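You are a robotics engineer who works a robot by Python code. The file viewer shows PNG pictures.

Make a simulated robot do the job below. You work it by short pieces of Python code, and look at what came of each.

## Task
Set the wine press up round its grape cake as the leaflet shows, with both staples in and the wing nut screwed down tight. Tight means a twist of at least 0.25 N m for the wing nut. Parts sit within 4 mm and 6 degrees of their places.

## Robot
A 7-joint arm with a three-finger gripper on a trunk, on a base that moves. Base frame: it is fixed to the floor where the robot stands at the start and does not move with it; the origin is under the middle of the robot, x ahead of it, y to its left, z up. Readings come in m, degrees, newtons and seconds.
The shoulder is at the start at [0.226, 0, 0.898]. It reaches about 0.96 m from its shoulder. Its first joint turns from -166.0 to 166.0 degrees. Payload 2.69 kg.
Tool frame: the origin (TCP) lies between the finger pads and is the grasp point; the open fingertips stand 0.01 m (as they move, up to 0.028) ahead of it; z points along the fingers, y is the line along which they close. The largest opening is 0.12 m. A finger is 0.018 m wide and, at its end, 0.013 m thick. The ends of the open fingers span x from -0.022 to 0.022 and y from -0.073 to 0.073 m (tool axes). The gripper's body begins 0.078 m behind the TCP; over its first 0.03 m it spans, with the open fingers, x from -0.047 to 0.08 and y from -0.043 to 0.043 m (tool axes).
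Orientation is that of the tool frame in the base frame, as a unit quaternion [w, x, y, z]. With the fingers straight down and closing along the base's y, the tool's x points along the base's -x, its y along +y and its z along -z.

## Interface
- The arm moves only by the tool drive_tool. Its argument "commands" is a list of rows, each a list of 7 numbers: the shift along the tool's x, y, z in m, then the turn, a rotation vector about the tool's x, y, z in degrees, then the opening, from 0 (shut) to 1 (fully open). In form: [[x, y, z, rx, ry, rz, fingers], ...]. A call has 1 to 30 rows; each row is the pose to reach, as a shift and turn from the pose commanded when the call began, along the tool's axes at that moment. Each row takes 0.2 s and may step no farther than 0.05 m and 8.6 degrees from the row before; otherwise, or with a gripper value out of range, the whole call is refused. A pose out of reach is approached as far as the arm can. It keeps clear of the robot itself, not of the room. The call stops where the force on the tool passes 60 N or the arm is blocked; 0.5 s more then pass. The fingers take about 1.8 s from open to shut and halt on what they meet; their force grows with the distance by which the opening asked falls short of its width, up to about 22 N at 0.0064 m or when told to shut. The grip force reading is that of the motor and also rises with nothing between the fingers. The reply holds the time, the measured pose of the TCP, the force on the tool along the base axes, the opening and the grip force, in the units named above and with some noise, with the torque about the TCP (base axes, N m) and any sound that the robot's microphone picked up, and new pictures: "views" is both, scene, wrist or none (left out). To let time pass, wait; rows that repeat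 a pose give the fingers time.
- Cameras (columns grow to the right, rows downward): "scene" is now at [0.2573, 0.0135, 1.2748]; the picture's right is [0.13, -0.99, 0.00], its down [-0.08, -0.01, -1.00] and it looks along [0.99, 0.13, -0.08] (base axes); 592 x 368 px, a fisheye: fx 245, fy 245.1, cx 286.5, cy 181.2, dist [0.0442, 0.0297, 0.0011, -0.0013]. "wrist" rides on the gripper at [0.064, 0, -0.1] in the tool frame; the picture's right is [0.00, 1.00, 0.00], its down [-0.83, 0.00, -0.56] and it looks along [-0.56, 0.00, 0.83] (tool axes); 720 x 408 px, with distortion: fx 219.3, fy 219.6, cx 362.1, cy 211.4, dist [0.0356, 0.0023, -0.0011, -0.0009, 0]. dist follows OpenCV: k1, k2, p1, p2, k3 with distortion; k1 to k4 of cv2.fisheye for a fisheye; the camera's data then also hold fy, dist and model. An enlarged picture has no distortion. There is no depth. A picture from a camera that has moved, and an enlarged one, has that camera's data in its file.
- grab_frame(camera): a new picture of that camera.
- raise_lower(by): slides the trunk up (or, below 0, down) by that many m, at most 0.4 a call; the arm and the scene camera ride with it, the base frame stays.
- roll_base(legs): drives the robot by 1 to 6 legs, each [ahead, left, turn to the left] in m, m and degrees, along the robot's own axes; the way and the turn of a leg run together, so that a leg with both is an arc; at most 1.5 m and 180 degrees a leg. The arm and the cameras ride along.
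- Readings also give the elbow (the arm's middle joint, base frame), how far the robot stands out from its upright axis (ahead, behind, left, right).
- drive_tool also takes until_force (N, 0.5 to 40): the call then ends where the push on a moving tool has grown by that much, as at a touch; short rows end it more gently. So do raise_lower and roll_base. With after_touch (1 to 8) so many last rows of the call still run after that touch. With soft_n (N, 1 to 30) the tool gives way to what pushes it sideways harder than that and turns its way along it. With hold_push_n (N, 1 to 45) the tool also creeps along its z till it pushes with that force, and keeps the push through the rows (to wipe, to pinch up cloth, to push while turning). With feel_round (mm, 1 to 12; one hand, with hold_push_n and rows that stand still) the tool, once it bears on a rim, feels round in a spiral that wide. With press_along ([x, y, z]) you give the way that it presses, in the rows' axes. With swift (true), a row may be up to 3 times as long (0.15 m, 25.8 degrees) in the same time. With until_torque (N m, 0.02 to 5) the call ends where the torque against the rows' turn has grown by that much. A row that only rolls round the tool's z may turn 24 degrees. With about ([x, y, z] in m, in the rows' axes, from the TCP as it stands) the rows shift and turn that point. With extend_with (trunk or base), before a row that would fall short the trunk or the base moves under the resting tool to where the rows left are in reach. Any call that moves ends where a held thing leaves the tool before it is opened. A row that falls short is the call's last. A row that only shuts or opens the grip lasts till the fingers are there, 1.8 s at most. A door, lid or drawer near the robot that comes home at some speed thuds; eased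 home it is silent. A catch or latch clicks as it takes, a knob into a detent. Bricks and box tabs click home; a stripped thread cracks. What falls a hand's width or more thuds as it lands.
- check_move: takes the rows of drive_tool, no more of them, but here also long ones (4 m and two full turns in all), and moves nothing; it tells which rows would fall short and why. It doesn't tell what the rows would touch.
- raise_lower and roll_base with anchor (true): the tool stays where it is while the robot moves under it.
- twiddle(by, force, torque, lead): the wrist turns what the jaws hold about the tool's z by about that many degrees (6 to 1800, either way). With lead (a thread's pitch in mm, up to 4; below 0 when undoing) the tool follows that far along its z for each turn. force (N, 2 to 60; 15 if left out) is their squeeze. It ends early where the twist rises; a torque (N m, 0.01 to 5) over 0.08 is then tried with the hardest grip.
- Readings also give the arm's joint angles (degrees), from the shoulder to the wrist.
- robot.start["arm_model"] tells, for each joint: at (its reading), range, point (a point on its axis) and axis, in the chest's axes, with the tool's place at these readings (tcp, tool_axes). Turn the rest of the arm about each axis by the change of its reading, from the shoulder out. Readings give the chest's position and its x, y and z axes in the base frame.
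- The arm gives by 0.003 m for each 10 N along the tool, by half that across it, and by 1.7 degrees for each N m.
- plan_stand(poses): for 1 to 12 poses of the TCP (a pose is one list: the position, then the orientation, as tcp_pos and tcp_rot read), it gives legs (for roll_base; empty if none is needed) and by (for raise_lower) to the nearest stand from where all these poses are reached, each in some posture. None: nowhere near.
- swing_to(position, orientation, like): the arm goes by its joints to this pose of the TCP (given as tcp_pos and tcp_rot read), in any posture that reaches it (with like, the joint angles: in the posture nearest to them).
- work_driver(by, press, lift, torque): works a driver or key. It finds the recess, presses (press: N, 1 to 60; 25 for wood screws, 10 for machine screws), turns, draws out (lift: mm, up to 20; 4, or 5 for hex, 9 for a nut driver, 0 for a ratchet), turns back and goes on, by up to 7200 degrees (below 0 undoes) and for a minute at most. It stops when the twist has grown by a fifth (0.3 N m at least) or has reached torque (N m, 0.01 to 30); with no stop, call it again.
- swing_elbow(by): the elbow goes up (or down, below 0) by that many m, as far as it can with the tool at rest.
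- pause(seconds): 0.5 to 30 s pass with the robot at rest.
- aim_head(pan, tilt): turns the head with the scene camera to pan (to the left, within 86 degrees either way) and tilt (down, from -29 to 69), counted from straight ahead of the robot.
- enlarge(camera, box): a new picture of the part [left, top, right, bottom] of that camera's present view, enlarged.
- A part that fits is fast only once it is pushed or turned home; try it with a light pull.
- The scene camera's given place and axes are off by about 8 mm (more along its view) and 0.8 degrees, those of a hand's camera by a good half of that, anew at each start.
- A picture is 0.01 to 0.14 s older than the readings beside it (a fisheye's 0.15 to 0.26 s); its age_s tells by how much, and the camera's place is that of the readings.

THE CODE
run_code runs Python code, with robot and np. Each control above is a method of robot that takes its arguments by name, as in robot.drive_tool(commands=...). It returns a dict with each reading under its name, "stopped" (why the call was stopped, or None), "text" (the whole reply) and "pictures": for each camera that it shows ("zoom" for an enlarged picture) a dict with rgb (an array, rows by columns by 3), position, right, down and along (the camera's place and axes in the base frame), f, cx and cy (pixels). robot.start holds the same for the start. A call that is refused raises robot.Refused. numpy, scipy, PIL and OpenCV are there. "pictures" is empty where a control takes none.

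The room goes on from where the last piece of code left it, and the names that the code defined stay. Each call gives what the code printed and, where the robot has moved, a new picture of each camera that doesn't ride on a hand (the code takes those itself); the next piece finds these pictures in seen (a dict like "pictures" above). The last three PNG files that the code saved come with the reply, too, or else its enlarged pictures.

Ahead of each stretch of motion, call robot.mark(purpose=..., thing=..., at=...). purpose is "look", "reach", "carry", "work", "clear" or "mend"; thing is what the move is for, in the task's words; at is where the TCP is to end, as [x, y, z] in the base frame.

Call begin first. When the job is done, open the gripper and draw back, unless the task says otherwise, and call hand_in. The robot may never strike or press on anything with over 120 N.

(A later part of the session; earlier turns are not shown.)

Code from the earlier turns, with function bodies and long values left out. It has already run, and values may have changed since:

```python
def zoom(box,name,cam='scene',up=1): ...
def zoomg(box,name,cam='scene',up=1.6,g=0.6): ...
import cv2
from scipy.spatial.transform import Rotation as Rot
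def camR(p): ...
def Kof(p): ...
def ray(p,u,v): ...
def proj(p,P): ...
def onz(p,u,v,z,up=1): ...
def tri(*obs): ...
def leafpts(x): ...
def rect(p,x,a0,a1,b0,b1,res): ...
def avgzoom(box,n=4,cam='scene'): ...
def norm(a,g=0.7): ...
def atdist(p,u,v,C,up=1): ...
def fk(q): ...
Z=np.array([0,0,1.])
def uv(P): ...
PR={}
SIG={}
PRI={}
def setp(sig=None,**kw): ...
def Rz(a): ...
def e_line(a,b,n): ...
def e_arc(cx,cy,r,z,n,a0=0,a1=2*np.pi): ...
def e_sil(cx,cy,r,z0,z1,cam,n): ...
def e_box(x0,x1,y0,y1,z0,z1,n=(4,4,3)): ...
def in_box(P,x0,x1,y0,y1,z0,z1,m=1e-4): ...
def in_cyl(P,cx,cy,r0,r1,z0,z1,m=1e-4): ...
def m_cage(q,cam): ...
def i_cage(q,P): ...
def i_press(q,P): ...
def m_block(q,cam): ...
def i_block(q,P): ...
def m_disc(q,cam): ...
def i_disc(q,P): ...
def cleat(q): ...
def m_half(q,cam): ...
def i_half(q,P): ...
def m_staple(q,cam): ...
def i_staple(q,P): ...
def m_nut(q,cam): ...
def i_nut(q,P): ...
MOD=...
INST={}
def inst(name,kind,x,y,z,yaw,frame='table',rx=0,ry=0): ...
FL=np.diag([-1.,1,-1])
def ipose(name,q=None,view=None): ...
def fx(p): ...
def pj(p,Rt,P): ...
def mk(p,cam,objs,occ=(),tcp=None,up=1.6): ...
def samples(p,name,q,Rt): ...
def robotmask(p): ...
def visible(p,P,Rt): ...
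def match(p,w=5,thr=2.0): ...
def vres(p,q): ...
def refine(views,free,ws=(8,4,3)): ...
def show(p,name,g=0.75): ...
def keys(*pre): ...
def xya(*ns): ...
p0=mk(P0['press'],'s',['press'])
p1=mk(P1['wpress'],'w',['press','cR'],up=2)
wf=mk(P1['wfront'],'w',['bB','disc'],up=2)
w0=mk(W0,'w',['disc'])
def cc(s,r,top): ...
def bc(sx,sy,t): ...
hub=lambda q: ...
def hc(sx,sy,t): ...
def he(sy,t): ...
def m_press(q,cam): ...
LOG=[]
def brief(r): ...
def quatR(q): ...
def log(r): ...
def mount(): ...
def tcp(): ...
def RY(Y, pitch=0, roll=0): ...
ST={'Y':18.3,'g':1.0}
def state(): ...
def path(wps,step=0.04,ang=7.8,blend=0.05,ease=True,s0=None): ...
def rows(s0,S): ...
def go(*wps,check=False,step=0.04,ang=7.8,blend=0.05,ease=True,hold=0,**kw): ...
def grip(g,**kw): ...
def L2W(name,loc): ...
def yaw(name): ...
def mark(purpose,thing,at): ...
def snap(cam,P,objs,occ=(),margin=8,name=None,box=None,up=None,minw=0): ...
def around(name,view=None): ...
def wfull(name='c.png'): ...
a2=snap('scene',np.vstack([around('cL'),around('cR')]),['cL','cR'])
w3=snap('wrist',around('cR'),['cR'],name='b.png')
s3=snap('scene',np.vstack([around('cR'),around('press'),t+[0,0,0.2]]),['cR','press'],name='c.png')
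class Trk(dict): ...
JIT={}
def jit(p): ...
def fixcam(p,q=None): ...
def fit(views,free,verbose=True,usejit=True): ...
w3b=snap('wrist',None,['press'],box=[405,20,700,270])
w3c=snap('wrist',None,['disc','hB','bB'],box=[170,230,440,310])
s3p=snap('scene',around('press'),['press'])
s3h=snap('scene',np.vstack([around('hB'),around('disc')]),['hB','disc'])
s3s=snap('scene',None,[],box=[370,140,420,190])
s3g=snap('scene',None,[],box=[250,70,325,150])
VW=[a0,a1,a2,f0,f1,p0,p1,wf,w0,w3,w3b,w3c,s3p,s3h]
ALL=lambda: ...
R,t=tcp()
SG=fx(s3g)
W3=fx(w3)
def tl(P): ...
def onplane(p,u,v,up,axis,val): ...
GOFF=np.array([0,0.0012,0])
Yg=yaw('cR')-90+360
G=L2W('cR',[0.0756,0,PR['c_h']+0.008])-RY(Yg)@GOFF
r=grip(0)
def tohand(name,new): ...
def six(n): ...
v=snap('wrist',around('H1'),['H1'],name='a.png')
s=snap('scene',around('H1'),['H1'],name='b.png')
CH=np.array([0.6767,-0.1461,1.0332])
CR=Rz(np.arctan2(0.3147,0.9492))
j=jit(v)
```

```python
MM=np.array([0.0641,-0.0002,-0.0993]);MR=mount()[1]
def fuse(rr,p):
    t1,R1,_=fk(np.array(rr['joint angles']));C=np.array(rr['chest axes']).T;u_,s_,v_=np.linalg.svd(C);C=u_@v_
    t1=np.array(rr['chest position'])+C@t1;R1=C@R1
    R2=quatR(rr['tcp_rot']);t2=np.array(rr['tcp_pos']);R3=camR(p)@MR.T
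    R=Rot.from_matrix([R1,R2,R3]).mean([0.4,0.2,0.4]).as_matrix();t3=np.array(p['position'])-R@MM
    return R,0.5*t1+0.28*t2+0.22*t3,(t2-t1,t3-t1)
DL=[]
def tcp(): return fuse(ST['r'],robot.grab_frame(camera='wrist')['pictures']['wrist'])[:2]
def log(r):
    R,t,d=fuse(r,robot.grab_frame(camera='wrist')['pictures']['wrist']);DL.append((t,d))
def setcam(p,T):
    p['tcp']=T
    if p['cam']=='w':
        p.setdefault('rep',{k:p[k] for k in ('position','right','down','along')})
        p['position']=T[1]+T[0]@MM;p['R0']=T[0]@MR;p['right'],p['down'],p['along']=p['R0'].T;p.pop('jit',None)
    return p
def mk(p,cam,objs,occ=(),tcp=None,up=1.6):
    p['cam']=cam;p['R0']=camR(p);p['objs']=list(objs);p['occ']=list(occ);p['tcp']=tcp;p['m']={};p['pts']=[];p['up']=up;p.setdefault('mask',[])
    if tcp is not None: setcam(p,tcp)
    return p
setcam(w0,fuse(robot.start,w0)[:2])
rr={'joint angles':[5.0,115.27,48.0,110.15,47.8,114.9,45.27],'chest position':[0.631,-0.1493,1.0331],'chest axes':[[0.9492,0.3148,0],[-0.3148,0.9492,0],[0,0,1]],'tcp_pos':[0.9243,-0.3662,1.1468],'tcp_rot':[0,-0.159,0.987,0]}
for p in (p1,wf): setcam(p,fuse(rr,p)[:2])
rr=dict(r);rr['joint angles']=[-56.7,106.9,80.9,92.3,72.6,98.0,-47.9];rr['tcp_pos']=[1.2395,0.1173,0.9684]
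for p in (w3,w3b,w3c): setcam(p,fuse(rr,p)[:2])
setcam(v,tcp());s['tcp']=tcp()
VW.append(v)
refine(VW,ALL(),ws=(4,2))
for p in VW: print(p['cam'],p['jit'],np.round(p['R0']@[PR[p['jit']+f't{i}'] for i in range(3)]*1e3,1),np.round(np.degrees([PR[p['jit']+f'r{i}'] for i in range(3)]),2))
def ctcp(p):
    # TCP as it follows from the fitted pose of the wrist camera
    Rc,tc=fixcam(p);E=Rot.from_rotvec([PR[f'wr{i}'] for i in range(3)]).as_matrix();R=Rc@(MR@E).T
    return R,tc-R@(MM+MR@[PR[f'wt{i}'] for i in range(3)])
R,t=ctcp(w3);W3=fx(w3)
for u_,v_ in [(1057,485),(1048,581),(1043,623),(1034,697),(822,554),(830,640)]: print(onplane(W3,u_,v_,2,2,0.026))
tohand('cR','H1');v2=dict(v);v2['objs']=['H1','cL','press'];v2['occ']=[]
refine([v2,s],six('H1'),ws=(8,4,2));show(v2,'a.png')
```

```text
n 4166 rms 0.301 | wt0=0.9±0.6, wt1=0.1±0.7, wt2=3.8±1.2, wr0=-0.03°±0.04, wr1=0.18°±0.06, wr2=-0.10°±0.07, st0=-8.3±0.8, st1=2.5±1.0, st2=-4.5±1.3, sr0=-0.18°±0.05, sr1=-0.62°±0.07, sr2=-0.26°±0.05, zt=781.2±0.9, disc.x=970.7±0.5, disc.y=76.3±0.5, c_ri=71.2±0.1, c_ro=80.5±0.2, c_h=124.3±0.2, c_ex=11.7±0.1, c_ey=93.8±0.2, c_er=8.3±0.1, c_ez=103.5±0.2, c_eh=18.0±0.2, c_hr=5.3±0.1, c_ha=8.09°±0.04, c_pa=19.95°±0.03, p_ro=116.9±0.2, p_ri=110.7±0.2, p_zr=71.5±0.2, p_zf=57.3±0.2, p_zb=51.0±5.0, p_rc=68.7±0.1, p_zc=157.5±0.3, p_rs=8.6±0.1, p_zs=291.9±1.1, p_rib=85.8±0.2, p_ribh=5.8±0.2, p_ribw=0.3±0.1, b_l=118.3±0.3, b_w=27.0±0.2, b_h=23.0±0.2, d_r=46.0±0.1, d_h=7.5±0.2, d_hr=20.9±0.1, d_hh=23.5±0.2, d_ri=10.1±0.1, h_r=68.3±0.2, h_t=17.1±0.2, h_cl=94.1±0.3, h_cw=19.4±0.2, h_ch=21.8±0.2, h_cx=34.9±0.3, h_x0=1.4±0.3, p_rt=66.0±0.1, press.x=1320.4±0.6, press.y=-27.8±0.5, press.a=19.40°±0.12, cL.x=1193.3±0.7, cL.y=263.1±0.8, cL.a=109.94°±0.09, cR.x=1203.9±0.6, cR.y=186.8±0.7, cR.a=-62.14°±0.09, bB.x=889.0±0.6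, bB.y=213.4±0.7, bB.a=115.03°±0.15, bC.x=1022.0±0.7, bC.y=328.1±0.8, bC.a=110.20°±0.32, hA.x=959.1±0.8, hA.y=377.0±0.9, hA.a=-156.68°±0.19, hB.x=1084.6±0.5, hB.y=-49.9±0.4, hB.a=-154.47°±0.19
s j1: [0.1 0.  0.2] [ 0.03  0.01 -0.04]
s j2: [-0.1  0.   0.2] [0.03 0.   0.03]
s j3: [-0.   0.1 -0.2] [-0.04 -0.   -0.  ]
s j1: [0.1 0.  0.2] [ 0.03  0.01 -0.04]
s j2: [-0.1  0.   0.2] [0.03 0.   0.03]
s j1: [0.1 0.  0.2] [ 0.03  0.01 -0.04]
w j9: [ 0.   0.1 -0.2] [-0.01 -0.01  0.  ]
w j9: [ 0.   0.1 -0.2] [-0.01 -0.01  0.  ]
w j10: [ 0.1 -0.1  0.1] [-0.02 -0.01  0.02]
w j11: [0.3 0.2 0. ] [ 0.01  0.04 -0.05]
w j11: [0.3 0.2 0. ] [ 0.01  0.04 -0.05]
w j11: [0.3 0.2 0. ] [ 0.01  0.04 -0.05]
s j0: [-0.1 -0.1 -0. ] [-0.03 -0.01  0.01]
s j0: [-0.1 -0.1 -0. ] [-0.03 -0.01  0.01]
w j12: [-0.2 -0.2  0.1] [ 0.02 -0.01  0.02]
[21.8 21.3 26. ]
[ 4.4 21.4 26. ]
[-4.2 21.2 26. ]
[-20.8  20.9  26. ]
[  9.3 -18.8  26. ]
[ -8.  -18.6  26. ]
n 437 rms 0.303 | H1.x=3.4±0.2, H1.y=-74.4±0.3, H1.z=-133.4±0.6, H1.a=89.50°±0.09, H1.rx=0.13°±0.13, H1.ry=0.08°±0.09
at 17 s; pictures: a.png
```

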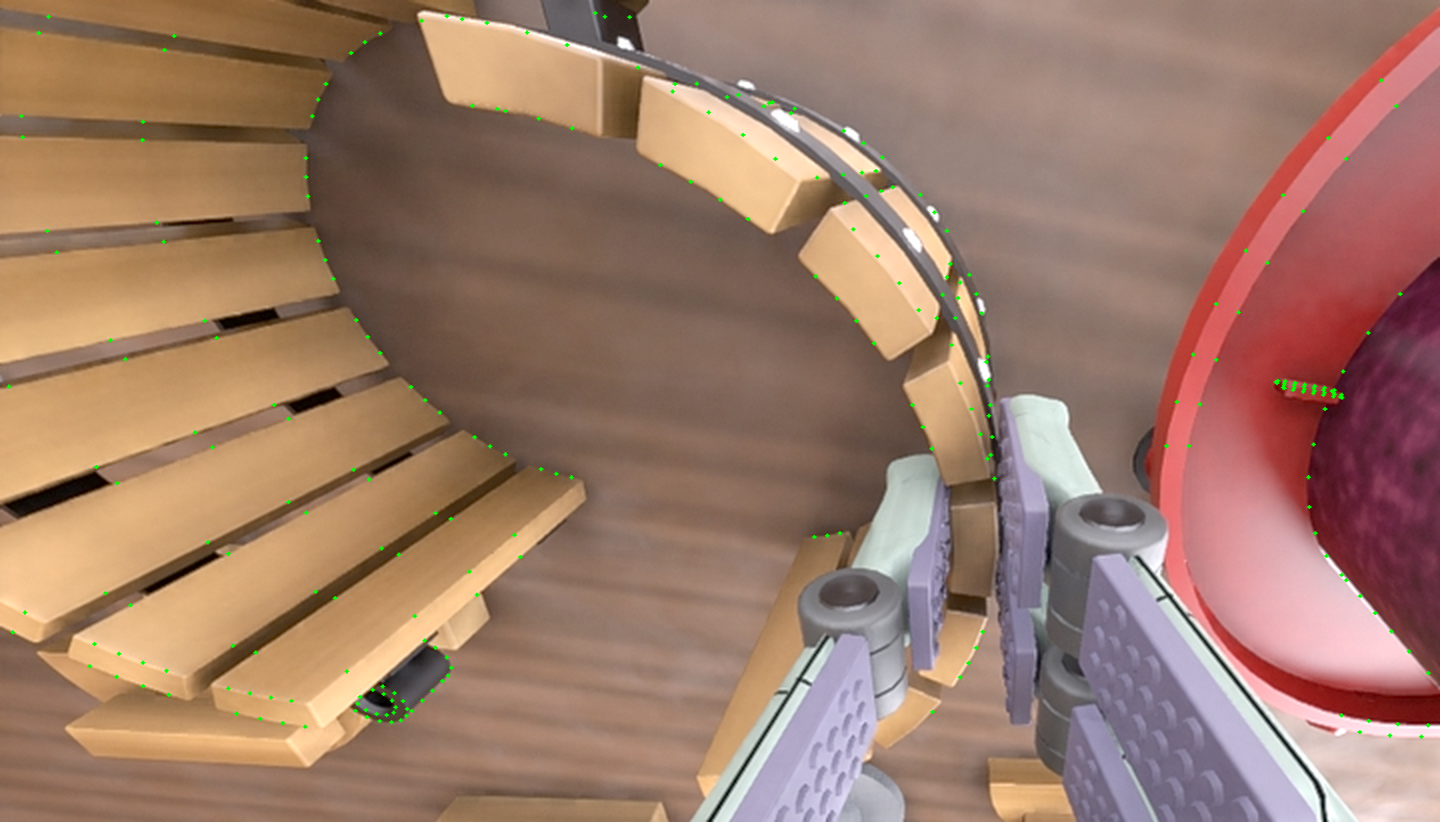

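```python
from scipy.spatial import cKDTree
from scipy.ndimage import binary_erosion
GOFF=np.array([0.0004,0.0012,0])
CLOUD={}
def cloud(kind):
    if kind not in CLOUD:
        h=0.002 if kind=='press' else 0.0015;e=0.12 if kind in('press','cage') else 0.07
        g=np.stack(np.meshgrid(np.arange(-e,e,h),np.arange(-e,e,h),np.arange(-0.001,0.3 if kind=='press' else 0.13,h),indexing='ij'),-1)
        m=MOD[kind][1](PR,g);CLOUD[kind]=g[m&~binary_erosion(m)]
    return CLOUD[kind]
def boxpts(x0,x1,y0,y1,z0,z1,h=0.004):
    g=np.stack(np.meshgrid(*[np.linspace(a,b,max(2,int(abs(b-a)/h)+2)) for a,b in ((x0,x1),(y0,y1),(z0,z1))],indexing='ij'),-1);m=np.ones(g.shape[:3],bool);m[1:-1,1:-1,1:-1]=False;return g[m]
def tipz(w): return -0.0827+np.sqrt(0.058**2-(w/2+0.0131-0.030)**2)+0.0525
def handpts(w):
    o=[boxpts(-0.03,0.03,-0.043,0.043,-0.15,-0.078),boxpts(-0.047,-0.03,-0.018,0.018,-0.15,-0.086),boxpts(0.03,0.082,-0.03,0.03,-0.15,-0.08)];tz=tipz(w)
    for s,x0,x1 in ((-1,-0.009,0.009),(1,-0.022,-0.004),(1,0.004,0.022)):
        o.append(boxpts(x0,x1,s*w/2,s*(w/2+0.013),tz-0.02,tz,0.002));o.append(boxpts(x0,x1,s*w/2,s*(w/2+0.017),tz-0.045,tz-0.02,0.003))
        o.append(boxpts(x0-0.001,x1+0.001,s*(w/2+0.005),s*(w/2+0.021),tz-0.06,tz-0.045,0.003))
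        for a in np.linspace(0,1,14):
            y=(w/2+0.013)*(1-a)+0.03*a;z=(tz-0.0525)*(1-a)-0.0827*a;o.append(boxpts(x0,x1,s*(y-0.008),s*(y+0.006),z-0.002,z+0.002))
    return np.vstack(o)+GOFF
def clear(S,statics,held=None,w=None,sub=3):
    S=np.array([np.interp(np.linspace(0,len(S)-1,(len(S)-1)*sub+1),np.arange(len(S)),S[:,k]) for k in range(7)]).T
    for n in statics:
        R,t=ipose(n);T=cKDTree(cloud(INST[n][0])@R.T+t);dh=[];do=[]
        for s in S:
            Rt=RY(*s[3:6]);dh.append(T.query(handpts(w or s[6]*0.12)@Rt.T+s[:3],distance_upper_bound=0.05)[0].min())
            if held: Ro,to=ipose(held,PR,{'tcp':(Rt,s[:3])});do.append(T.query(cloud(INST[held][0])[::5]@Ro.T+to,distance_upper_bound=0.05)[0].min())
        f=lambda d:[int(min(x*1e3,50)) for x in [min(d[i:i+sub]) for i in range(0,len(d),sub)]]
        if min(dh)<0.05: print(n,'hand',f(dh))
        if held and min(do)<0.05: print(n,'held',f(do))
def place(held,pos,a,Ynear,level=True):
    # hand pose that puts the held part at pos with yaw a (deg)
    Rl,tl_=ipose(held,PR,{'tcp':(FL,np.zeros(3))});Rh=Rz(np.radians(a))@Rl.T;e=Rot.from_matrix(Rh).as_euler('ZYX',degrees=True);e[0]+=360*np.round((Ynear-e[0])/360)
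    if not level: e[1:]=0;Rh=Rz(np.radians(e[0]))
    return dict(p=np.array(pos)-Rh@tl_,Y=e[0],pitch=e[1],roll=e[2])
def PL(u,v,z): return L2W('press',[u,v,z])
print(tipz(0.12),tipz(0.04),tipz(0.01))
ST['cmd']=None
def meas():
    R,t=tcp();e=Rot.from_matrix(R@FL).as_euler('ZYX',degrees=True);e[0]+=360*np.round((ST['Y']-e[0])/360);return np.r_[t,e,ST['g']]
def state():
    s=meas()
    if ST['cmd'] is not None: s[:6]=ST['cmd'][:6]
    return s
def go(*wps,check=False,step=0.04,ang=7.8,blend=0.05,ease=True,hold=0,mix=0.4,**kw):
    s0,S=path(wps,step,ang,blend,ease)
    if hold: S=np.vstack([S]+[S[-1:]]*hold)
    rw=rows(s0,S)
    if len(rw)>30: raise Exception(f'{len(rw)} rows')
    c=robot.check_move(commands=rw)['text']
    if check or 'every row is in reach' not in c:
        print(len(rw),c)
        if check: return np.vstack([s0,S])
        raise Exception('out of reach')
    r=robot.drive_tool(commands=rw,**kw);ST['Y']=S[-1,3];ST['g']=S[-1,6];ST['r']=r;log(r);brief(r);s=meas()
    ST['cmd']=None if (r['stopped'] or 'soft_n' in kw or 'hold_push_n' in kw) else S[-1]+mix*(s-S[-1])
    print('   at',s[:6],'err',np.round((s-S[-1])[:6]*[1e3,1e3,1e3,1,1,1],1));return r
pa=yaw('press');zf=PR['p_zf']
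end=place('H1',PL(-0.010,0,zf+0.018),pa+180,110)
wp=[dict(d=[-0.012,0.0,0.10],Y=203,b=0.04),dict(p=PL(-0.19,0.13,zf+0.175),Y=152,b=0.08),dict(p=PL(-0.165,0.0,zf+0.165),Y=112,b=0.05),end]
S=go(*wp,check=True);clear(S,['press','cL'],'H1',0.01)
```

```text
0.008612240337295664 0.02771709592167066 0.02656609903807025
17 every row is in reach
press hand [49, 50, 50, 50, 50, 50, 50, 50, 50, 50, 50, 50, 50, 50, 50, 34, 25, 24]
press held [48, 49, 50, 50, 50, 50, 47, 41, 32, 26, 25, 18, 15, 18, 13, 8, 5, 6]
at 17 s; pictures: scene
```

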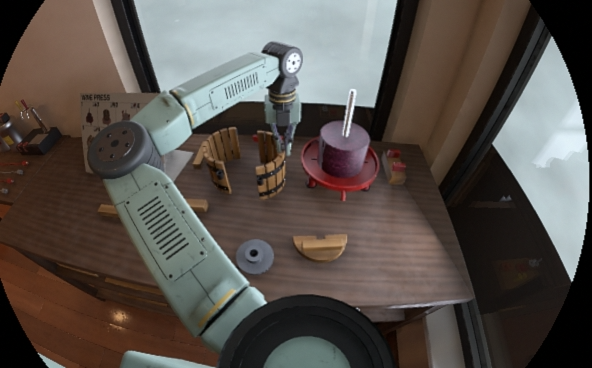

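```python
fin=place('H1',PL(0,0,zf),pa+180,110);mark('carry','cage half',fin['p'])
end=place('H1',PL(-0.028,0,zf+0.028),pa+180,110)
wp=[dict(d=[-0.012,0.0,0.10],Y=203,b=0.04),dict(p=PL(-0.195,0.13,zf+0.178),Y=152,b=0.08),dict(p=PL(-0.172,0.0,zf+0.17),Y=112,b=0.05),end]
r=go(*wp)
v=snap('wrist',np.vstack([around('H1')]),['H1','press'],name='a.png');s=snap('scene',np.vstack([around('H1'),around('press')]),['H1','press'],name='b.png')
```

```text
t=20.9 pos=[1.2228, -0.0659, 0.998] F=[-0.6, 0.1, -3.1] T=[-0.02, 0.05, 0.0] w=0.0101 gf=21.4 q=[-42.8, 105.3, 71.6, 104.4, 70.0, 103.6, 22.1] elbow=[0.9685, 0.1711, 1.1399] stopped=None
   ["joints allow a turn about the tool's z of: [150.0, -200.0]"]
   at [  1.223   -0.0655   0.9977 109.7179  -0.2522   0.1569] err [-1.9  0.5 -2.1 -0.2 -0.2  0.3]
at 21 s; pictures: scene, a.png, b.png
```

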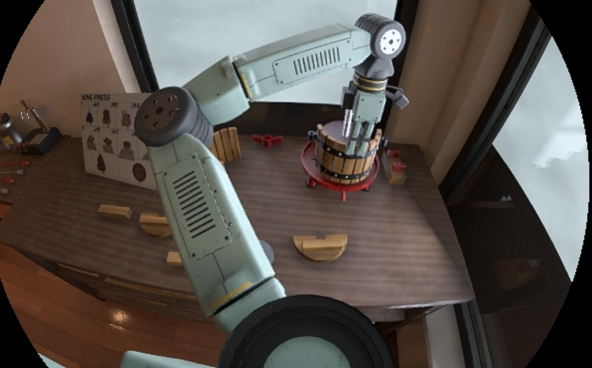

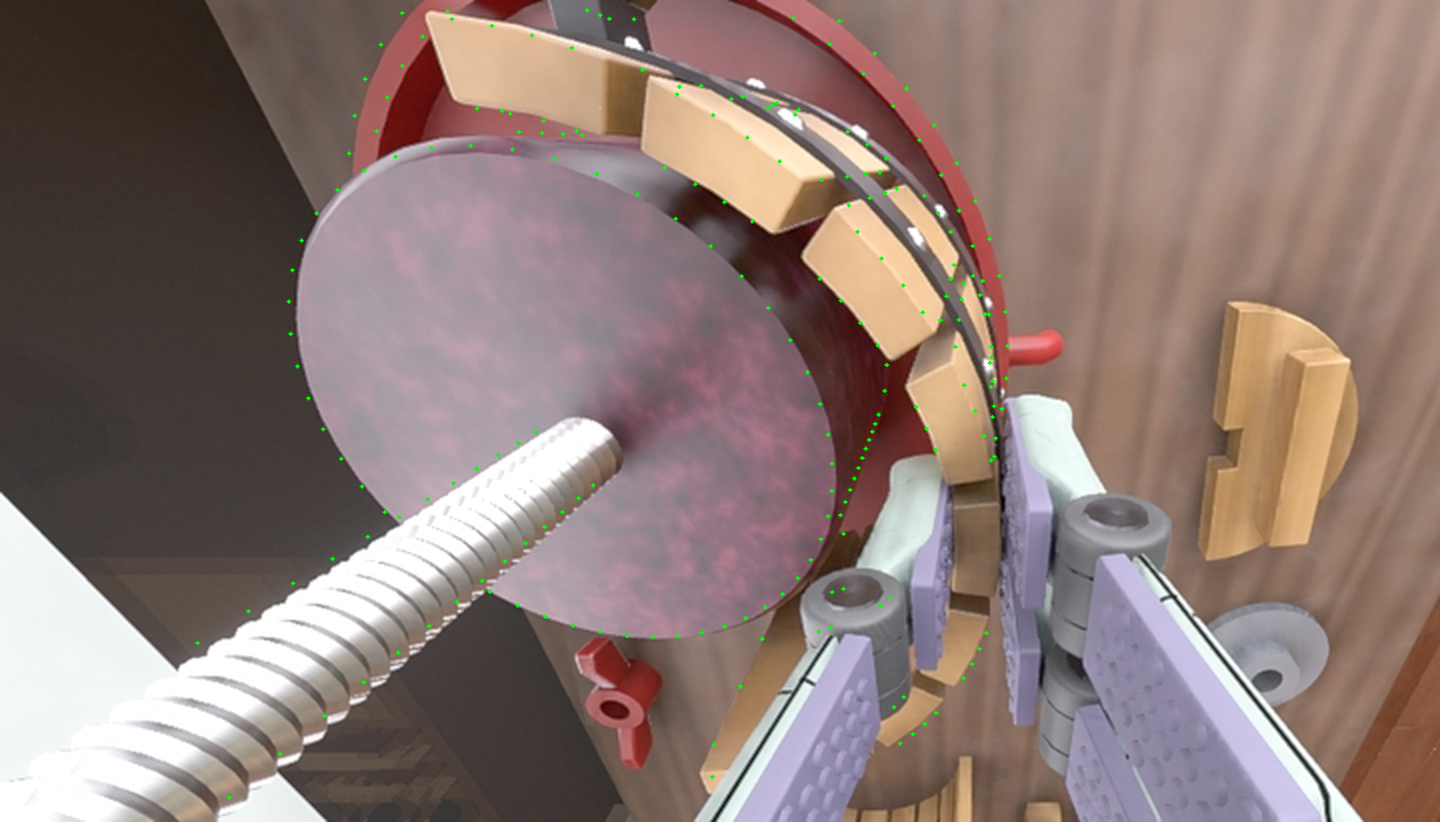

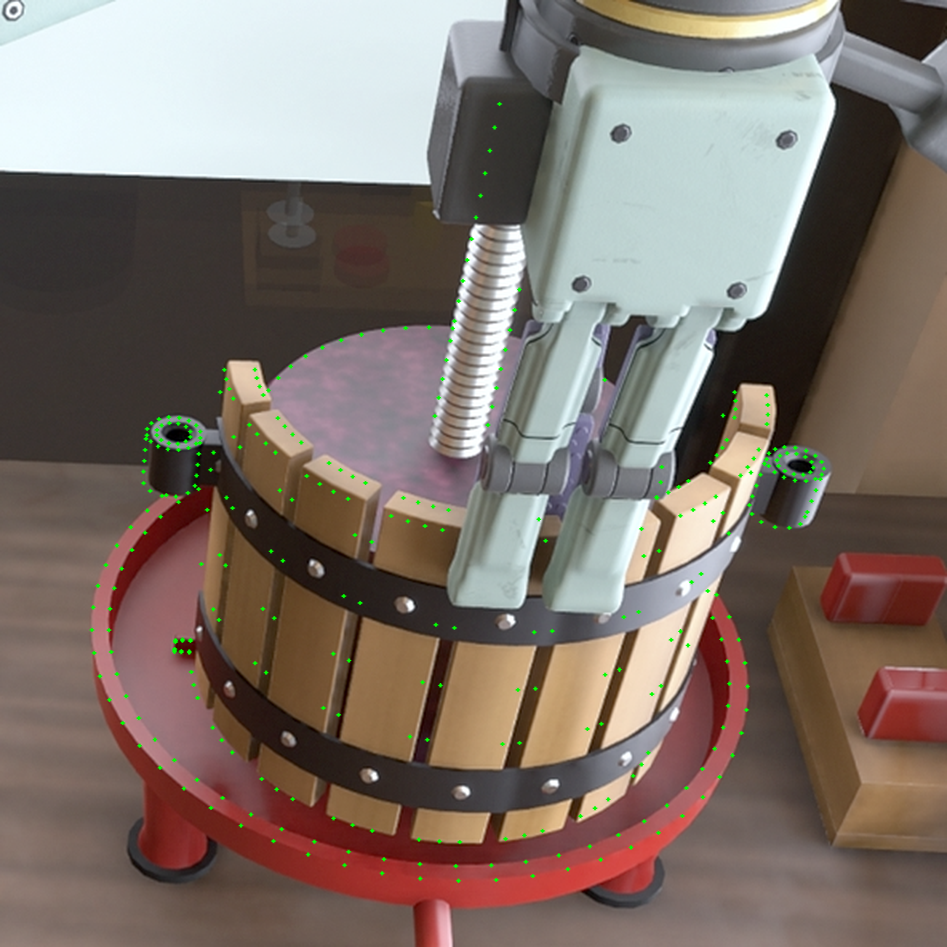

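```python
def jit(p):
    key=(p['cam'],)+tuple(np.round(p['position'],4))+tuple(np.round(p['along'],4))
    if key not in JIT:
        n=f'j{len(JIT)}:';JIT[key]=n;w_=p['cam']=='w'
        for i in range(3): setp(0.0012 if w_ else 0.0004,**{n+f't{i}':0});setp(0.002 if w_ else 0.0007,**{n+f'r{i}':0})
    p['jit']=JIT[key];return JIT[key]
for k,n in JIT.items():
    if k[0]=='w':
        for i in range(3): SIG[n+f't{i}']=0.0012;SIG[n+f'r{i}']=0.002
def handmask(p,w):
    R,t=p['tcp'];Rt=fixcam(p);tz=tipz(w);B=[]
    for s_,x0,x1 in ((-1,-0.0095,0.0095),(1,-0.0225,-0.0035),(1,0.0035,0.0225)):
        B.append(boxpts(x0,x1,s_*w/2,s_*(w/2+0.014),tz-0.045,tz,0.05));kn=boxpts(x0-.002,x1+.002,s_*(w/2+0.002),s_*(w/2+0.021),tz-0.06,tz-0.045,0.05);B.append(kn)
        B.append(np.vstack([kn,boxpts(x0,x1,s_*0.022,s_*0.037,-0.083,-0.08,0.05)]))
    if p['cam']=='s': B+=[boxpts(-0.03,0.03,-0.043,0.043,-0.27,-0.08,1),boxpts(-0.047,-0.03,-0.018,0.018,-0.15,-0.086,1),boxpts(0.03,0.095,-0.022,0.022,-0.15,-0.085,1)]
    for b in B: p['mask'].append((cv2.convexHull(np.clip(pj(p,Rt,(b+GOFF)@R.T+t),-3000,3000).astype(np.float32))[:,0]*p['up']).tolist())
    p['nomask']=True
def snap(cam,P,objs,occ=(),margin=8,name=None,box=None,up=None):
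    full=robot.grab_frame(camera=cam)['pictures'][cam];H,W=full['rgb'].shape[:2]
    if box is None:
        full['cam']=cam[0];full['R0']=camR(full);F=fx(full);P=np.atleast_2d(P);d=P-F['position'];P=P[d@F['along']>0.35*np.linalg.norm(d,axis=1)];xy=proj(F,P);lo=xy.min(0)-margin;hi=xy.max(0)+margin
        box=[int(max(0,lo[0])),int(max(0,lo[1])),int(min(W,hi[0])),int(min(H if cam=='scene' else 362,hi[1]))]
    p=robot.enlarge(camera=cam,box=box)['pictures']['zoom'];mk(p,cam[0],objs,occ,tcp(),up or (2 if cam=='wrist' else 1.6));handmask(p,ST['r']['grip_width'])
    if cam=='wrist':
        y=(p['cy']+p['f']*0.655)*p['up'];p['mask'].append([(0,y),(3000,y),(3000,y+3000),(0,y+3000)])
    if name: show(p,name)
    return p
def setpose(new,kind,R,l,frame):
    a=np.arctan2(R[1,0],R[0,0]);rv=Rot.from_matrix(R@Rz(-a)).as_rotvec()
    inst(new,kind,l[0],l[1],l[2]-(PR['zt'] if frame=='table' else 0),np.degrees(a),frame);setp(**{new+'.rx':rv[0],new+'.ry':rv[1]})
def toworld(held,new,T=None):
    R,t=ipose(held,PR,{'tcp':T or tcp()});setpose(new,INST[held][0],R,t,'table')
def tohand(name,new,T=None):
    R,t=ipose(name);Rt,tt=T or tcp();Rt=Rt@FL;setpose(new,INST[name][0],Rt.T@R,(t-tt)@Rt,'hand')
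def rel(name):
    R,t=ipose(name);Rp,tp=ipose('press');e=Rot.from_matrix(Rp.T@R).as_euler('ZYX',degrees=True);zz=Rp.T@R[:,2]
    print(f'{name} in press axes: uvz(mm)',np.round((t-tp)@Rp*1e3,1),'yaw',round(e[0],2),'lean to u,v',np.round(np.degrees(zz[:2]),2))
def shift(name,pos,a,level=True):
    # commanded hand pose that moves the measured part to pos, yaw a
    R,t=ipose(name);s=state();Rh=RY(*s[3:6]);D=Rz(np.radians(a))@R.T if level else Rz(np.radians(a)-PR[name+'.a']);tm=tcp()[1]
    e=Rot.from_matrix(D@Rh@FL).as_euler('ZYX',degrees=True);e[0]+=360*np.round((s[3]-e[0])/360)
    return dict(p=np.array(pos)+D@(tm-t)+(s[:3]-tm),Y=e[0],pitch=e[1],roll=e[2])
toworld('H1','cF')
v=snap('wrist',around('H1'),['cF','press','hB','disc']);s=snap('scene',np.vstack([around('H1'),around('press')]),['cF','press'])
sn=snap('scene',None,[],box=[248,122,288,156]);wn=snap('wrist',np.array([[1.369,0.24,0.8]]),[],margin=45)
refine([v,s],six('cF'),ws=(7,4,2));rel('cF');print('true-fused tcp',(ctcp(v)[1]-tcp()[1])*1e3)
toworld('H1','cF0');PR.update({'cF0'+k:PR['cF'+k] for k in('.x','.y','.z','.a','.rx','.ry')})
for p in (v,s): p['objs'][0]='cF0'
VW+=[v,s];EX=six('cF0')
refine(VW,ALL()+EX,ws=(2,));rel('cF0');print('true-fused tcp',[(np.round((ctcp(p)[1]-p['tcp'][1])*1e3,1)) for p in VW if p['cam']=='w'])
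show(v,'a.png');show(s,'b.png');show(sn,'c.png')
```

```text
n 632 rms 0.305 | cF.x=1290.8±0.3, cF.y=-39.3±0.2, cF.z=82.4±0.3, cF.a=-161.01°±0.14, cF.rx=-0.46°±0.10, cF.ry=1.18°±0.13
cF in press axes: uvz(mm) [-31.7  -1.   82.4] yaw 179.59 lean to u,v [1.27 0.04]
true-fused tcp [ 0.7241 -1.0096  0.7596]
n 4800 rms 0.297 | wt0=0.6±0.8, wt1=0.0±0.8, wt2=3.4±1.2, wr0=-0.05°±0.06, wr1=0.18°±0.07, wr2=-0.10°±0.08, st0=-8.3±0.9, st1=2.3±1.0, st2=-3.9±1.4, sr0=-0.17°±0.04, sr1=-0.64°±0.07, sr2=-0.29°±0.06, zt=781.5±0.9, disc.x=971.0±0.6, disc.y=76.5±0.7, c_ri=71.2±0.1, c_ro=80.5±0.2, c_h=124.2±0.2, c_ex=11.8±0.1, c_ey=93.8±0.2, c_er=8.3±0.1, c_ez=103.5±0.2, c_eh=18.0±0.2, c_hr=5.3±0.1, c_ha=8.10°±0.04, c_pa=19.94°±0.02, p_ro=116.9±0.2, p_ri=110.7±0.2, p_zr=71.5±0.2, p_zf=57.3±0.2, p_zb=51.0±5.0, p_rc=68.7±0.1, p_zc=157.5±0.3, p_rs=8.7±0.1, p_zs=291.8±1.1, p_rib=85.8±0.2, p_ribh=5.8±0.2, p_ribw=0.3±0.1, b_l=118.2±0.3, b_w=27.0±0.2, b_h=22.9±0.2, d_r=46.0±0.1, d_h=7.5±0.2, d_hr=20.9±0.1, d_hh=23.5±0.2, d_ri=10.1±0.1, h_r=68.3±0.2, h_t=17.1±0.2, h_cl=94.1±0.3, h_cw=19.4±0.2, h_ch=21.8±0.2, h_cx=34.9±0.3, h_x0=1.3±0.3, p_rt=66.0±0.1, press.x=1320.5±0.8, press.y=-27.3±0.7, press.a=19.33°±0.12, cL.x=1193.3±0.8, cL.y=263.4±0.9, cL.a=109.99°±0.09, cR.x=1204.0±0.7, cR.y=187.2±0.8, cR.a=-62.10°±0.09, bB.x=889.3±0.7, bB.y=213.5±0.8, bB.a=115.06°±0.15, bC.x=1022.1±0.8, bC.y=328.1±1.0, bC.a=110.26°±0.32, hA.x=959.2±0.8, hA.y=377.1±1.0, hA.a=-156.64°±0.19, hB.x=1084.9±0.6, hB.y=-49.5±0.6, hB.a=-154.44°±0.17, cF0.x=1291.0±0.8, cF0.y=-38.8±0.7, cF0.z=82.4±0.3, cF0.a=-160.95°±0.16, cF0.rx=-0.44°±0.10, cF0.ry=1.18°±0.14
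cF0 in press axes: uvz(mm) [-31.6  -1.1  82.4] yaw 179.71 lean to u,v [1.26 0.03]
true-fused tcp [array([ 0.4,  0.9, -0.8]), array([ 0.4,  0.9, -0.8]), array([ 0.2, -0.2,  0.1]), array([ 0.3,  0.2, -0.1]), array([ 0.3,  0.2, -0.1]), array([ 0.3,  0.2, -0.1]), array([-0.4, -0.2, -0.2]), array([ 0.6, -0.5,  0.6])]
at 21 s; pictures: a.png, b.png, c.png
```

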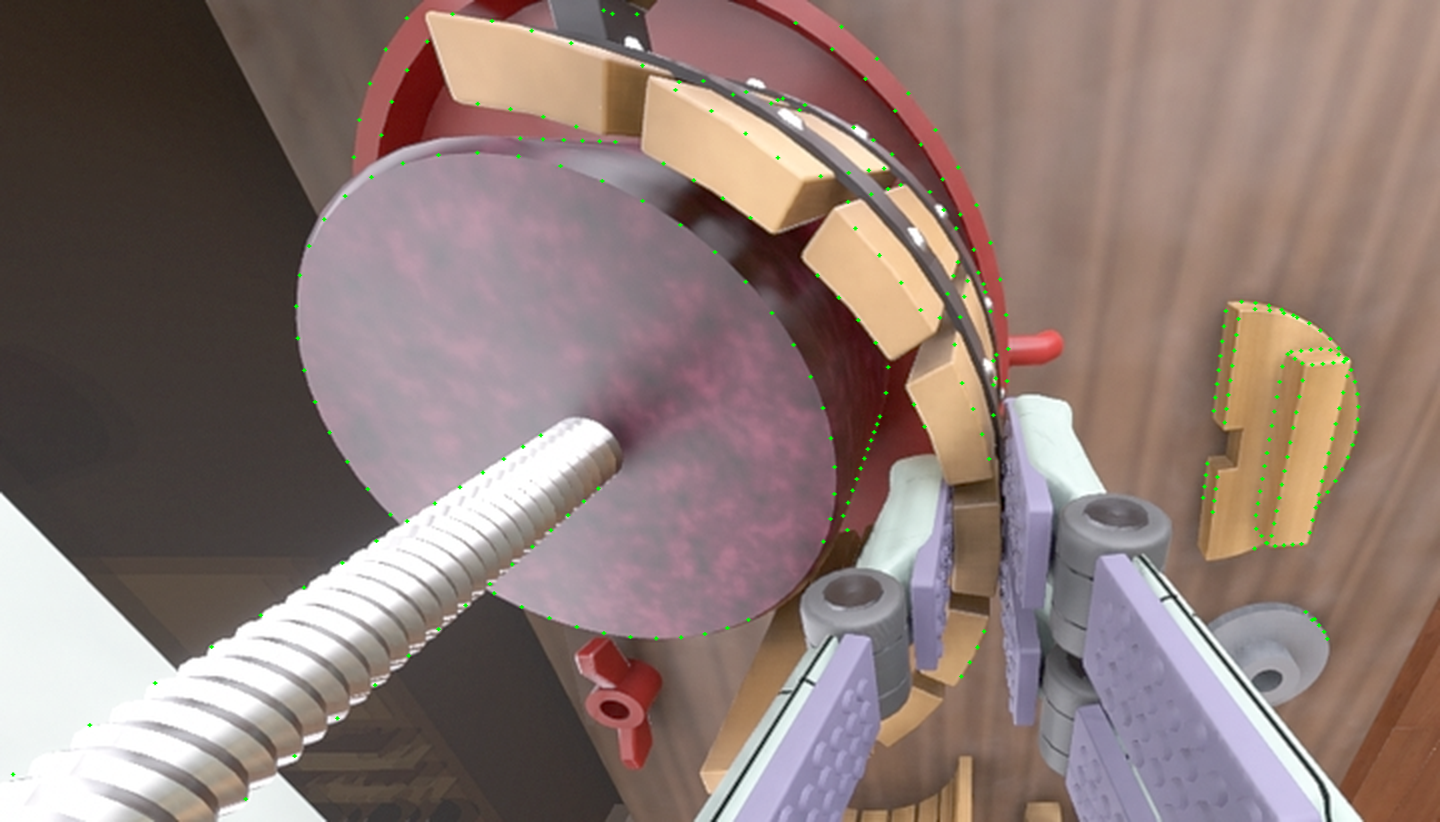

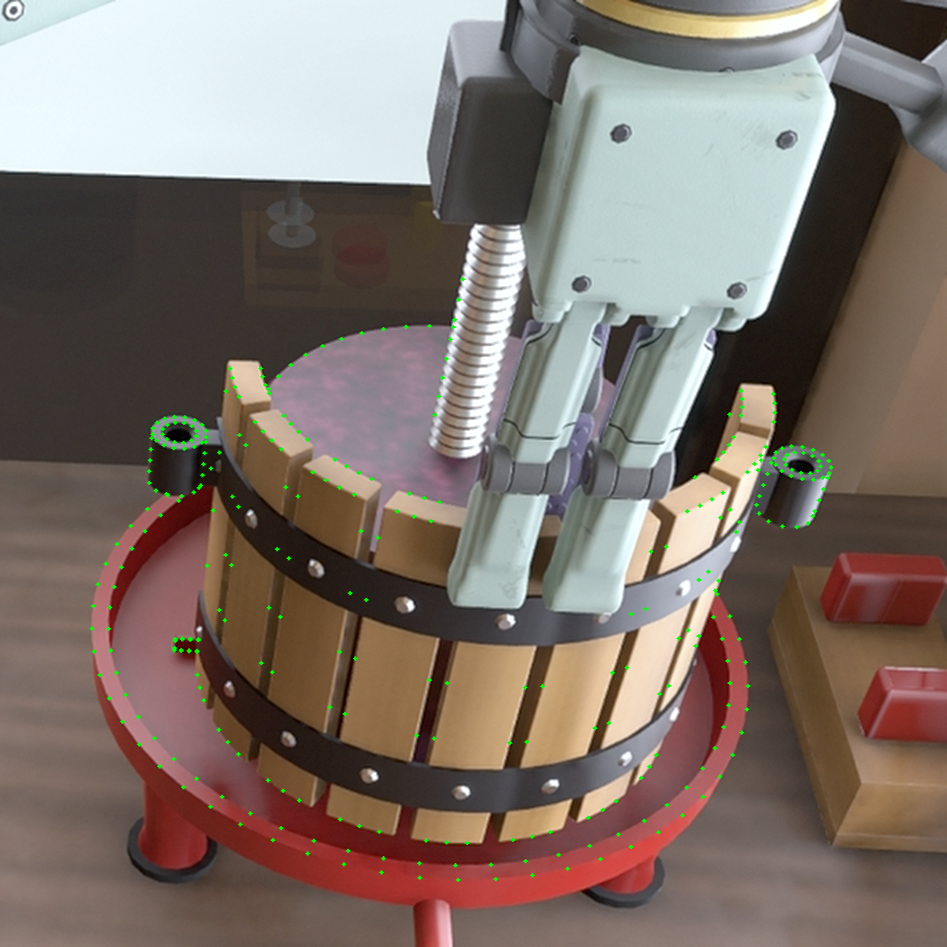

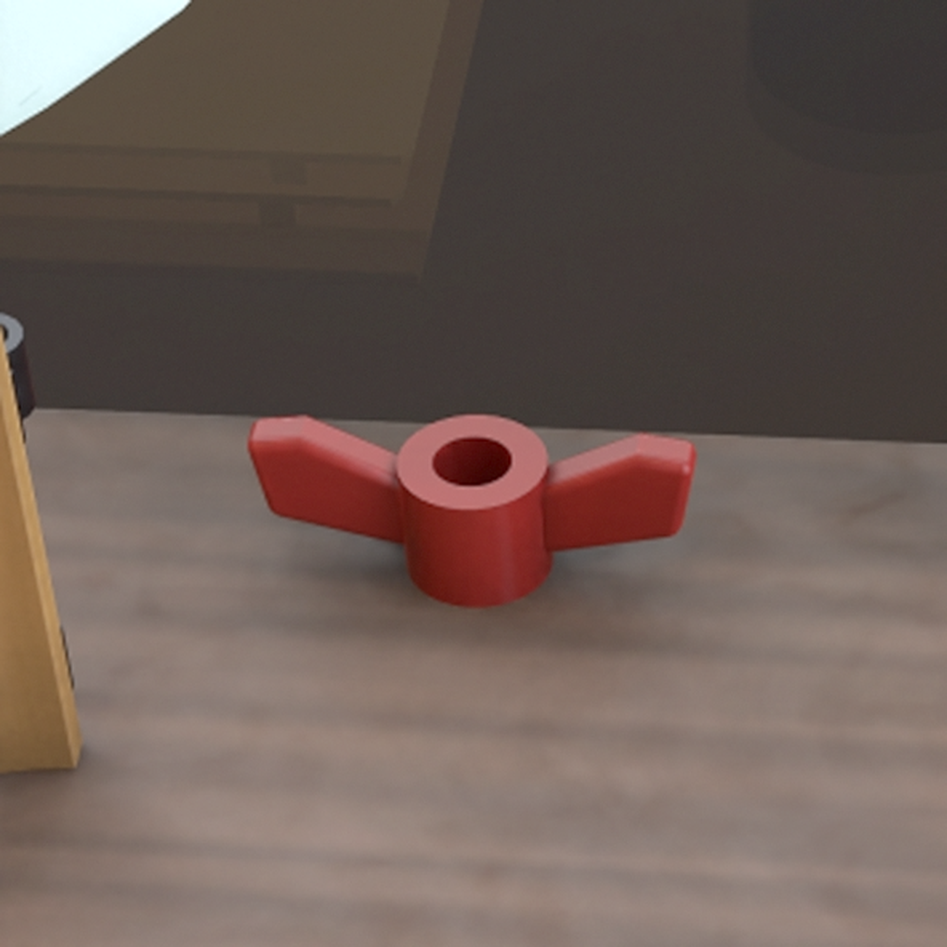

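```python
pa=yaw('press');zf=PR['p_zf']
w1=shift('cF0',PL(-0.004,0,zf+0.02),pa+180);w1['b']=0.012
w2=shift('cF0',PL(-0.002,0,zf+0.003),pa+180);print(w2)
r=go(w1,w2,step=0.01)
def look(name,statics,extra=(),free=None,ws=(6,3,2),names=('a.png','b.png'),P=None,occ=()):
    P=around(name) if P is None else P
    v=snap('wrist',P,[name]+list(statics)+list(extra),occ);s=snap('scene',np.vstack([P]+[around(n) for n in statics]),[name]+list(statics),occ)
    refine([v,s],free or six(name),ws=ws);rel(name);print('true-fused tcp',(ctcp(v)[1]-tcp()[1])*1e3)
    if names: show(v,names[0]);show(s,names[1])
    return v,s
tohand('cF0','H1',v['tcp']);toworld('H1','cF')
v,s=look('cF',['press'],['hB'])
```

```text
{'p': array([ 1.2492, -0.0563,  0.9752]), 'Y': np.float64(110.12293190312434), 'pitch': np.float64(-0.16564274966415196), 'roll': np.float64(-1.270015137530937)}
t=22.5 pos=[1.2469, -0.0581, 0.9739] F=[-0.8, 1.0, -3.5] T=[-0.04, 0.08, 0.03] w=0.0101 gf=21.6 q=[-41.5, 103.8, 74.8, 102.4, 74.4, 101.2, 24.0] elbow=[0.9764, 0.1678, 1.1284] stopped=None
   ["joints allow a turn about the tool's z of: [150.0, -200.0]"]
   at [  1.2481  -0.0576   0.974  110.1745  -0.426   -1.4518] err [-1.1 -1.3 -1.2  0.1 -0.3 -0.2]
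n 576 rms 0.263 | cF.x=1319.8±0.3, cF.y=-27.3±0.2, cF.z=60.3±0.3, cF.a=-160.40°±0.14, cF.rx=0.32°±0.10, cF.ry=-0.38°±0.13
cF in press axes: uvz(mm) [-0.7  0.2 60.3] yaw -179.73 lean to u,v [-0.47 -0.18]
true-fused tcp [0.8508 0.4182 0.4428]
at 23 s; pictures: scene, a.png, b.png
```

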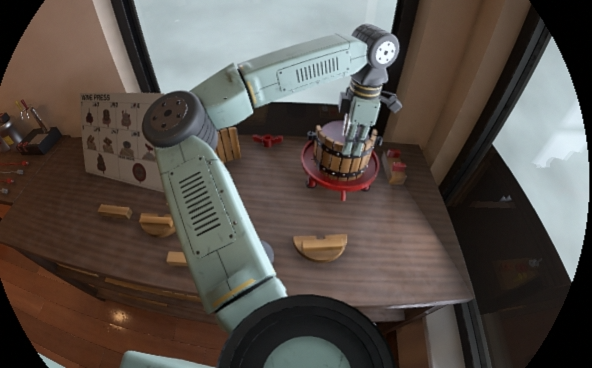

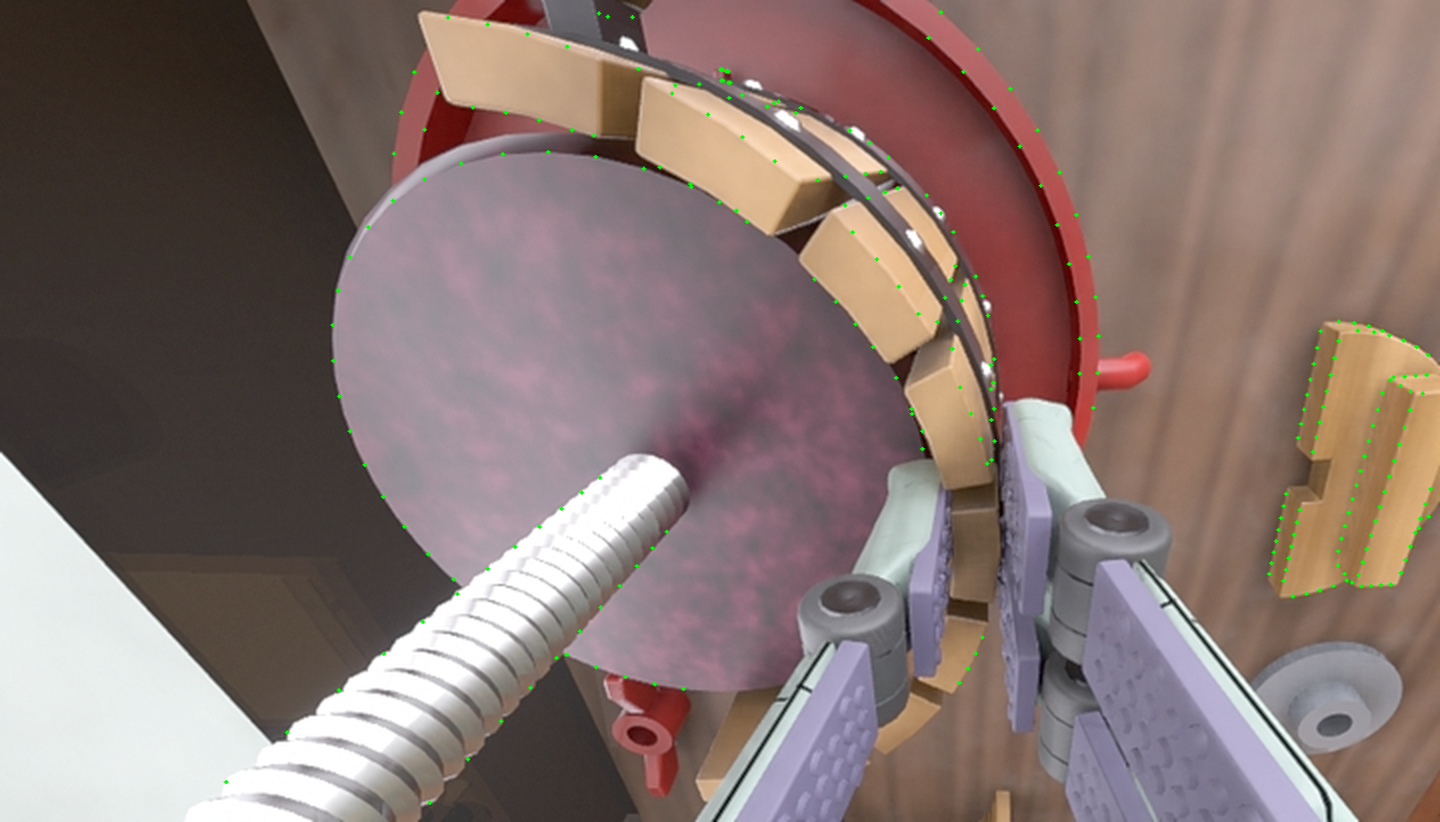

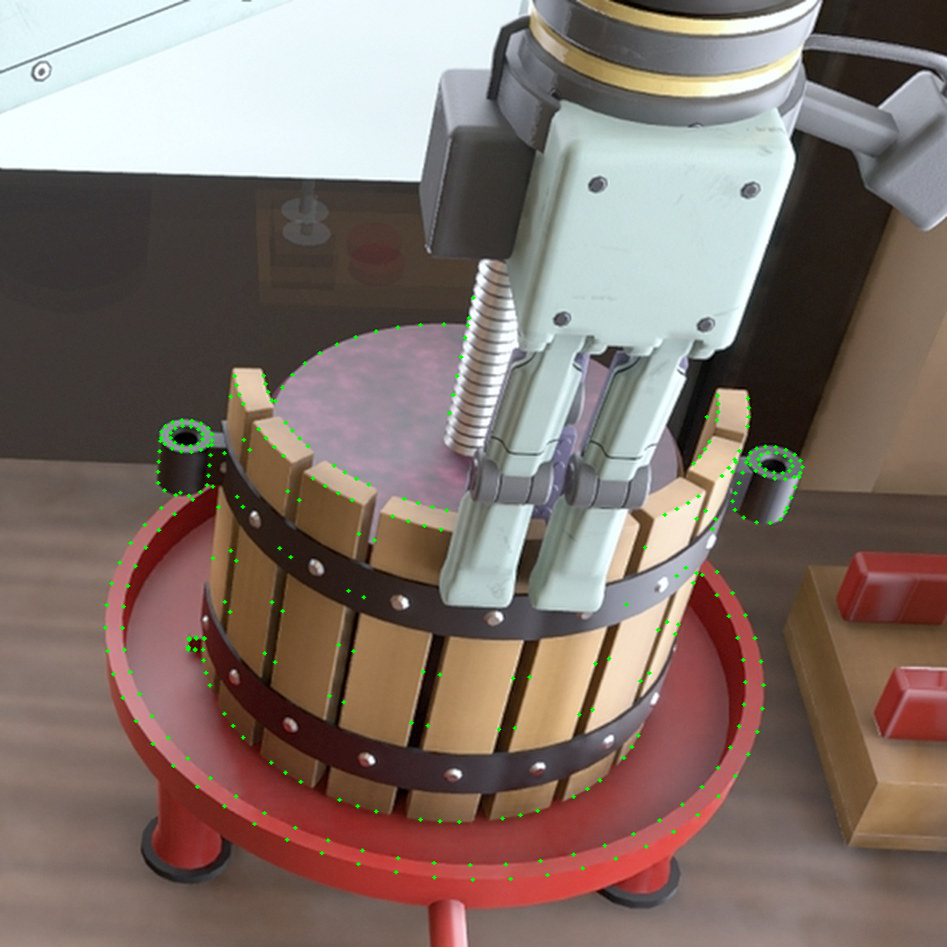

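```python
U=ipose('press')[0][:,0];V=ipose('press')[0][:,1]
r=go(dict(d=U*0.0006-Z*0.0042),step=0.002,ease=False,hold=2)
tohand('cF','H1',v['tcp']);toworld('H1','cF')
v,s=look('cF',['press'],['hB'],names=None)
```

```text
t=23.6 pos=[1.2486, -0.0567, 0.9733] F=[-0.5, 1.1, 2.7] T=[-0.08, 0.14, -0.01] w=0.0101 gf=21.3 q=[-41.4, 103.6, 75.0, 102.2, 74.5, 101.1, 24.2] elbow=[0.9761, 0.1662, 1.1255] stopped=None
   ['mean force: [-1.03, 0.25, 2.44]', "joints allow a turn about the tool's z of: [150.0, -200.0]"]
   at [  1.2488  -0.0572   0.9726 110.2256  -0.3296  -1.2649] err [-0.5 -0.5  2.1  0.1 -0.1  0.1]
n 567 rms 0.268 | cF.x=1320.0±0.3, cF.y=-27.4±0.2, cF.z=58.4±0.3, cF.a=-160.40°±0.13, cF.rx=0.06°±0.10, cF.ry=-0.14°±0.13
cF in press axes: uvz(mm) [-0.5  0.1 58.4] yaw -179.74 lean to u,v [-0.15 -0.01]
true-fused tcp [0.9443 0.4941 0.3056]
at 24 s; pictures: scene, 207_zoom.png, 211_zoom.png
```

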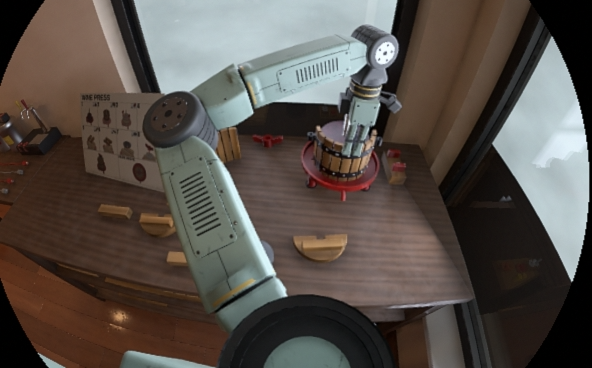

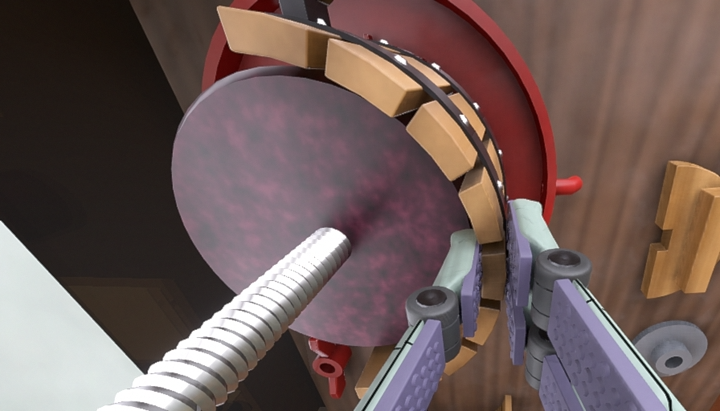

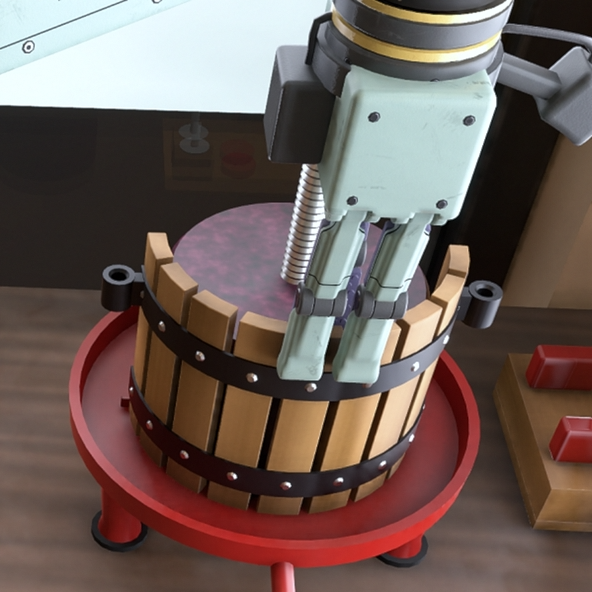

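```python
ZF=0.0583
mark('clear','cage half',state()[:3]+[0,0,0.05])
r=grip(0.25)
Yg=yaw('cL')+90
G=L2W('cL',[0.0741,0,PR['c_h']+0.0075])-RY(Yg)@GOFF
wp=[dict(d=[0,0,0.06],b=0.03,pitch=0,roll=0),dict(p=G+[0.01,-0.04,0.085],Y=Yg-8,g=0.33,b=0.05),dict(p=G+[0,0,0.04],Y=Yg)]
S=go(*wp,check=True);clear(S,['press','cF','cL'])
mark('reach','second cage half',G)
r=go(*wp)
v=snap('wrist',around('cL'),['cL','bC','hA','bB']);s=snap('scene',np.vstack([around('cF'),around('press')]),['cF','press'])
refine([v,s],xya('cF')+['cF.z'],ws=(6,3,2));rel('cF');print('true-fused tcp',(ctcp(v)[1]-tcp()[1])*1e3)
show(v,'a.png');show(s,'b.png')
```

```text
t=25.0 pos=[1.2486, -0.0568, 0.9733] F=[0.1, 0.1, -0.8] T=[0.0, 0.0, 0.0] w=0.0293 gf=0.1 q=[-41.5, 103.7, 75.0, 102.2, 74.5, 101.1, 24.2] elbow=[0.9761, 0.1662, 1.1255] stopped=None
   ['mean force: [-0.06, 0.06, -0.41]', "joints allow a turn about the tool's z of: [150.0, -200.0]"]
15 every row is in reach
press hand [5, 24, 31, 34, 32, 42, 50, 50, 50, 50, 50, 50, 50, 50, 50, 50]
cF hand [8, 8, 35, 34, 33, 37, 50, 50, 50, 50, 50, 50, 50, 50, 50, 50]
cL hand [50, 50, 50, 50, 50, 50, 50, 50, 50, 50, 50, 50, 50, 35, 26, 24]
t=28.5 pos=[1.1692, 0.3328, 0.9509] F=[-0.5, 0.0, -0.6] T=[-0.04, -0.02, 0.01] w=0.039 gf=0.0 q=[-68.0, 103.1, 83.5, 73.4, 78.9, 99.9, -8.6] elbow=[0.8317, 0.2335, 1.1189] stopped=None
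   ["joints allow a turn about the tool's z of: [180.0, -170.0]"]
   at [  1.1689   0.3337   0.9512 199.8023  -0.2053   0.1845] err [ 1.7 -0.3 -2.  -0.2 -0.2  0.2]
n 550 rms 0.282 | cF.x=1319.6±0.6, cF.y=-27.3±0.1, cF.a=-160.35°±0.11, cF.z=58.8±0.5
cF in press axes: uvz(mm) [-0.8  0.3 58.8] yaw -179.68 lean to u,v [-0.15 -0.01]
true-fused tcp [ 0.2074 -0.7034  0.0218]
at 28 s; pictures: scene, a.png, b.png
```

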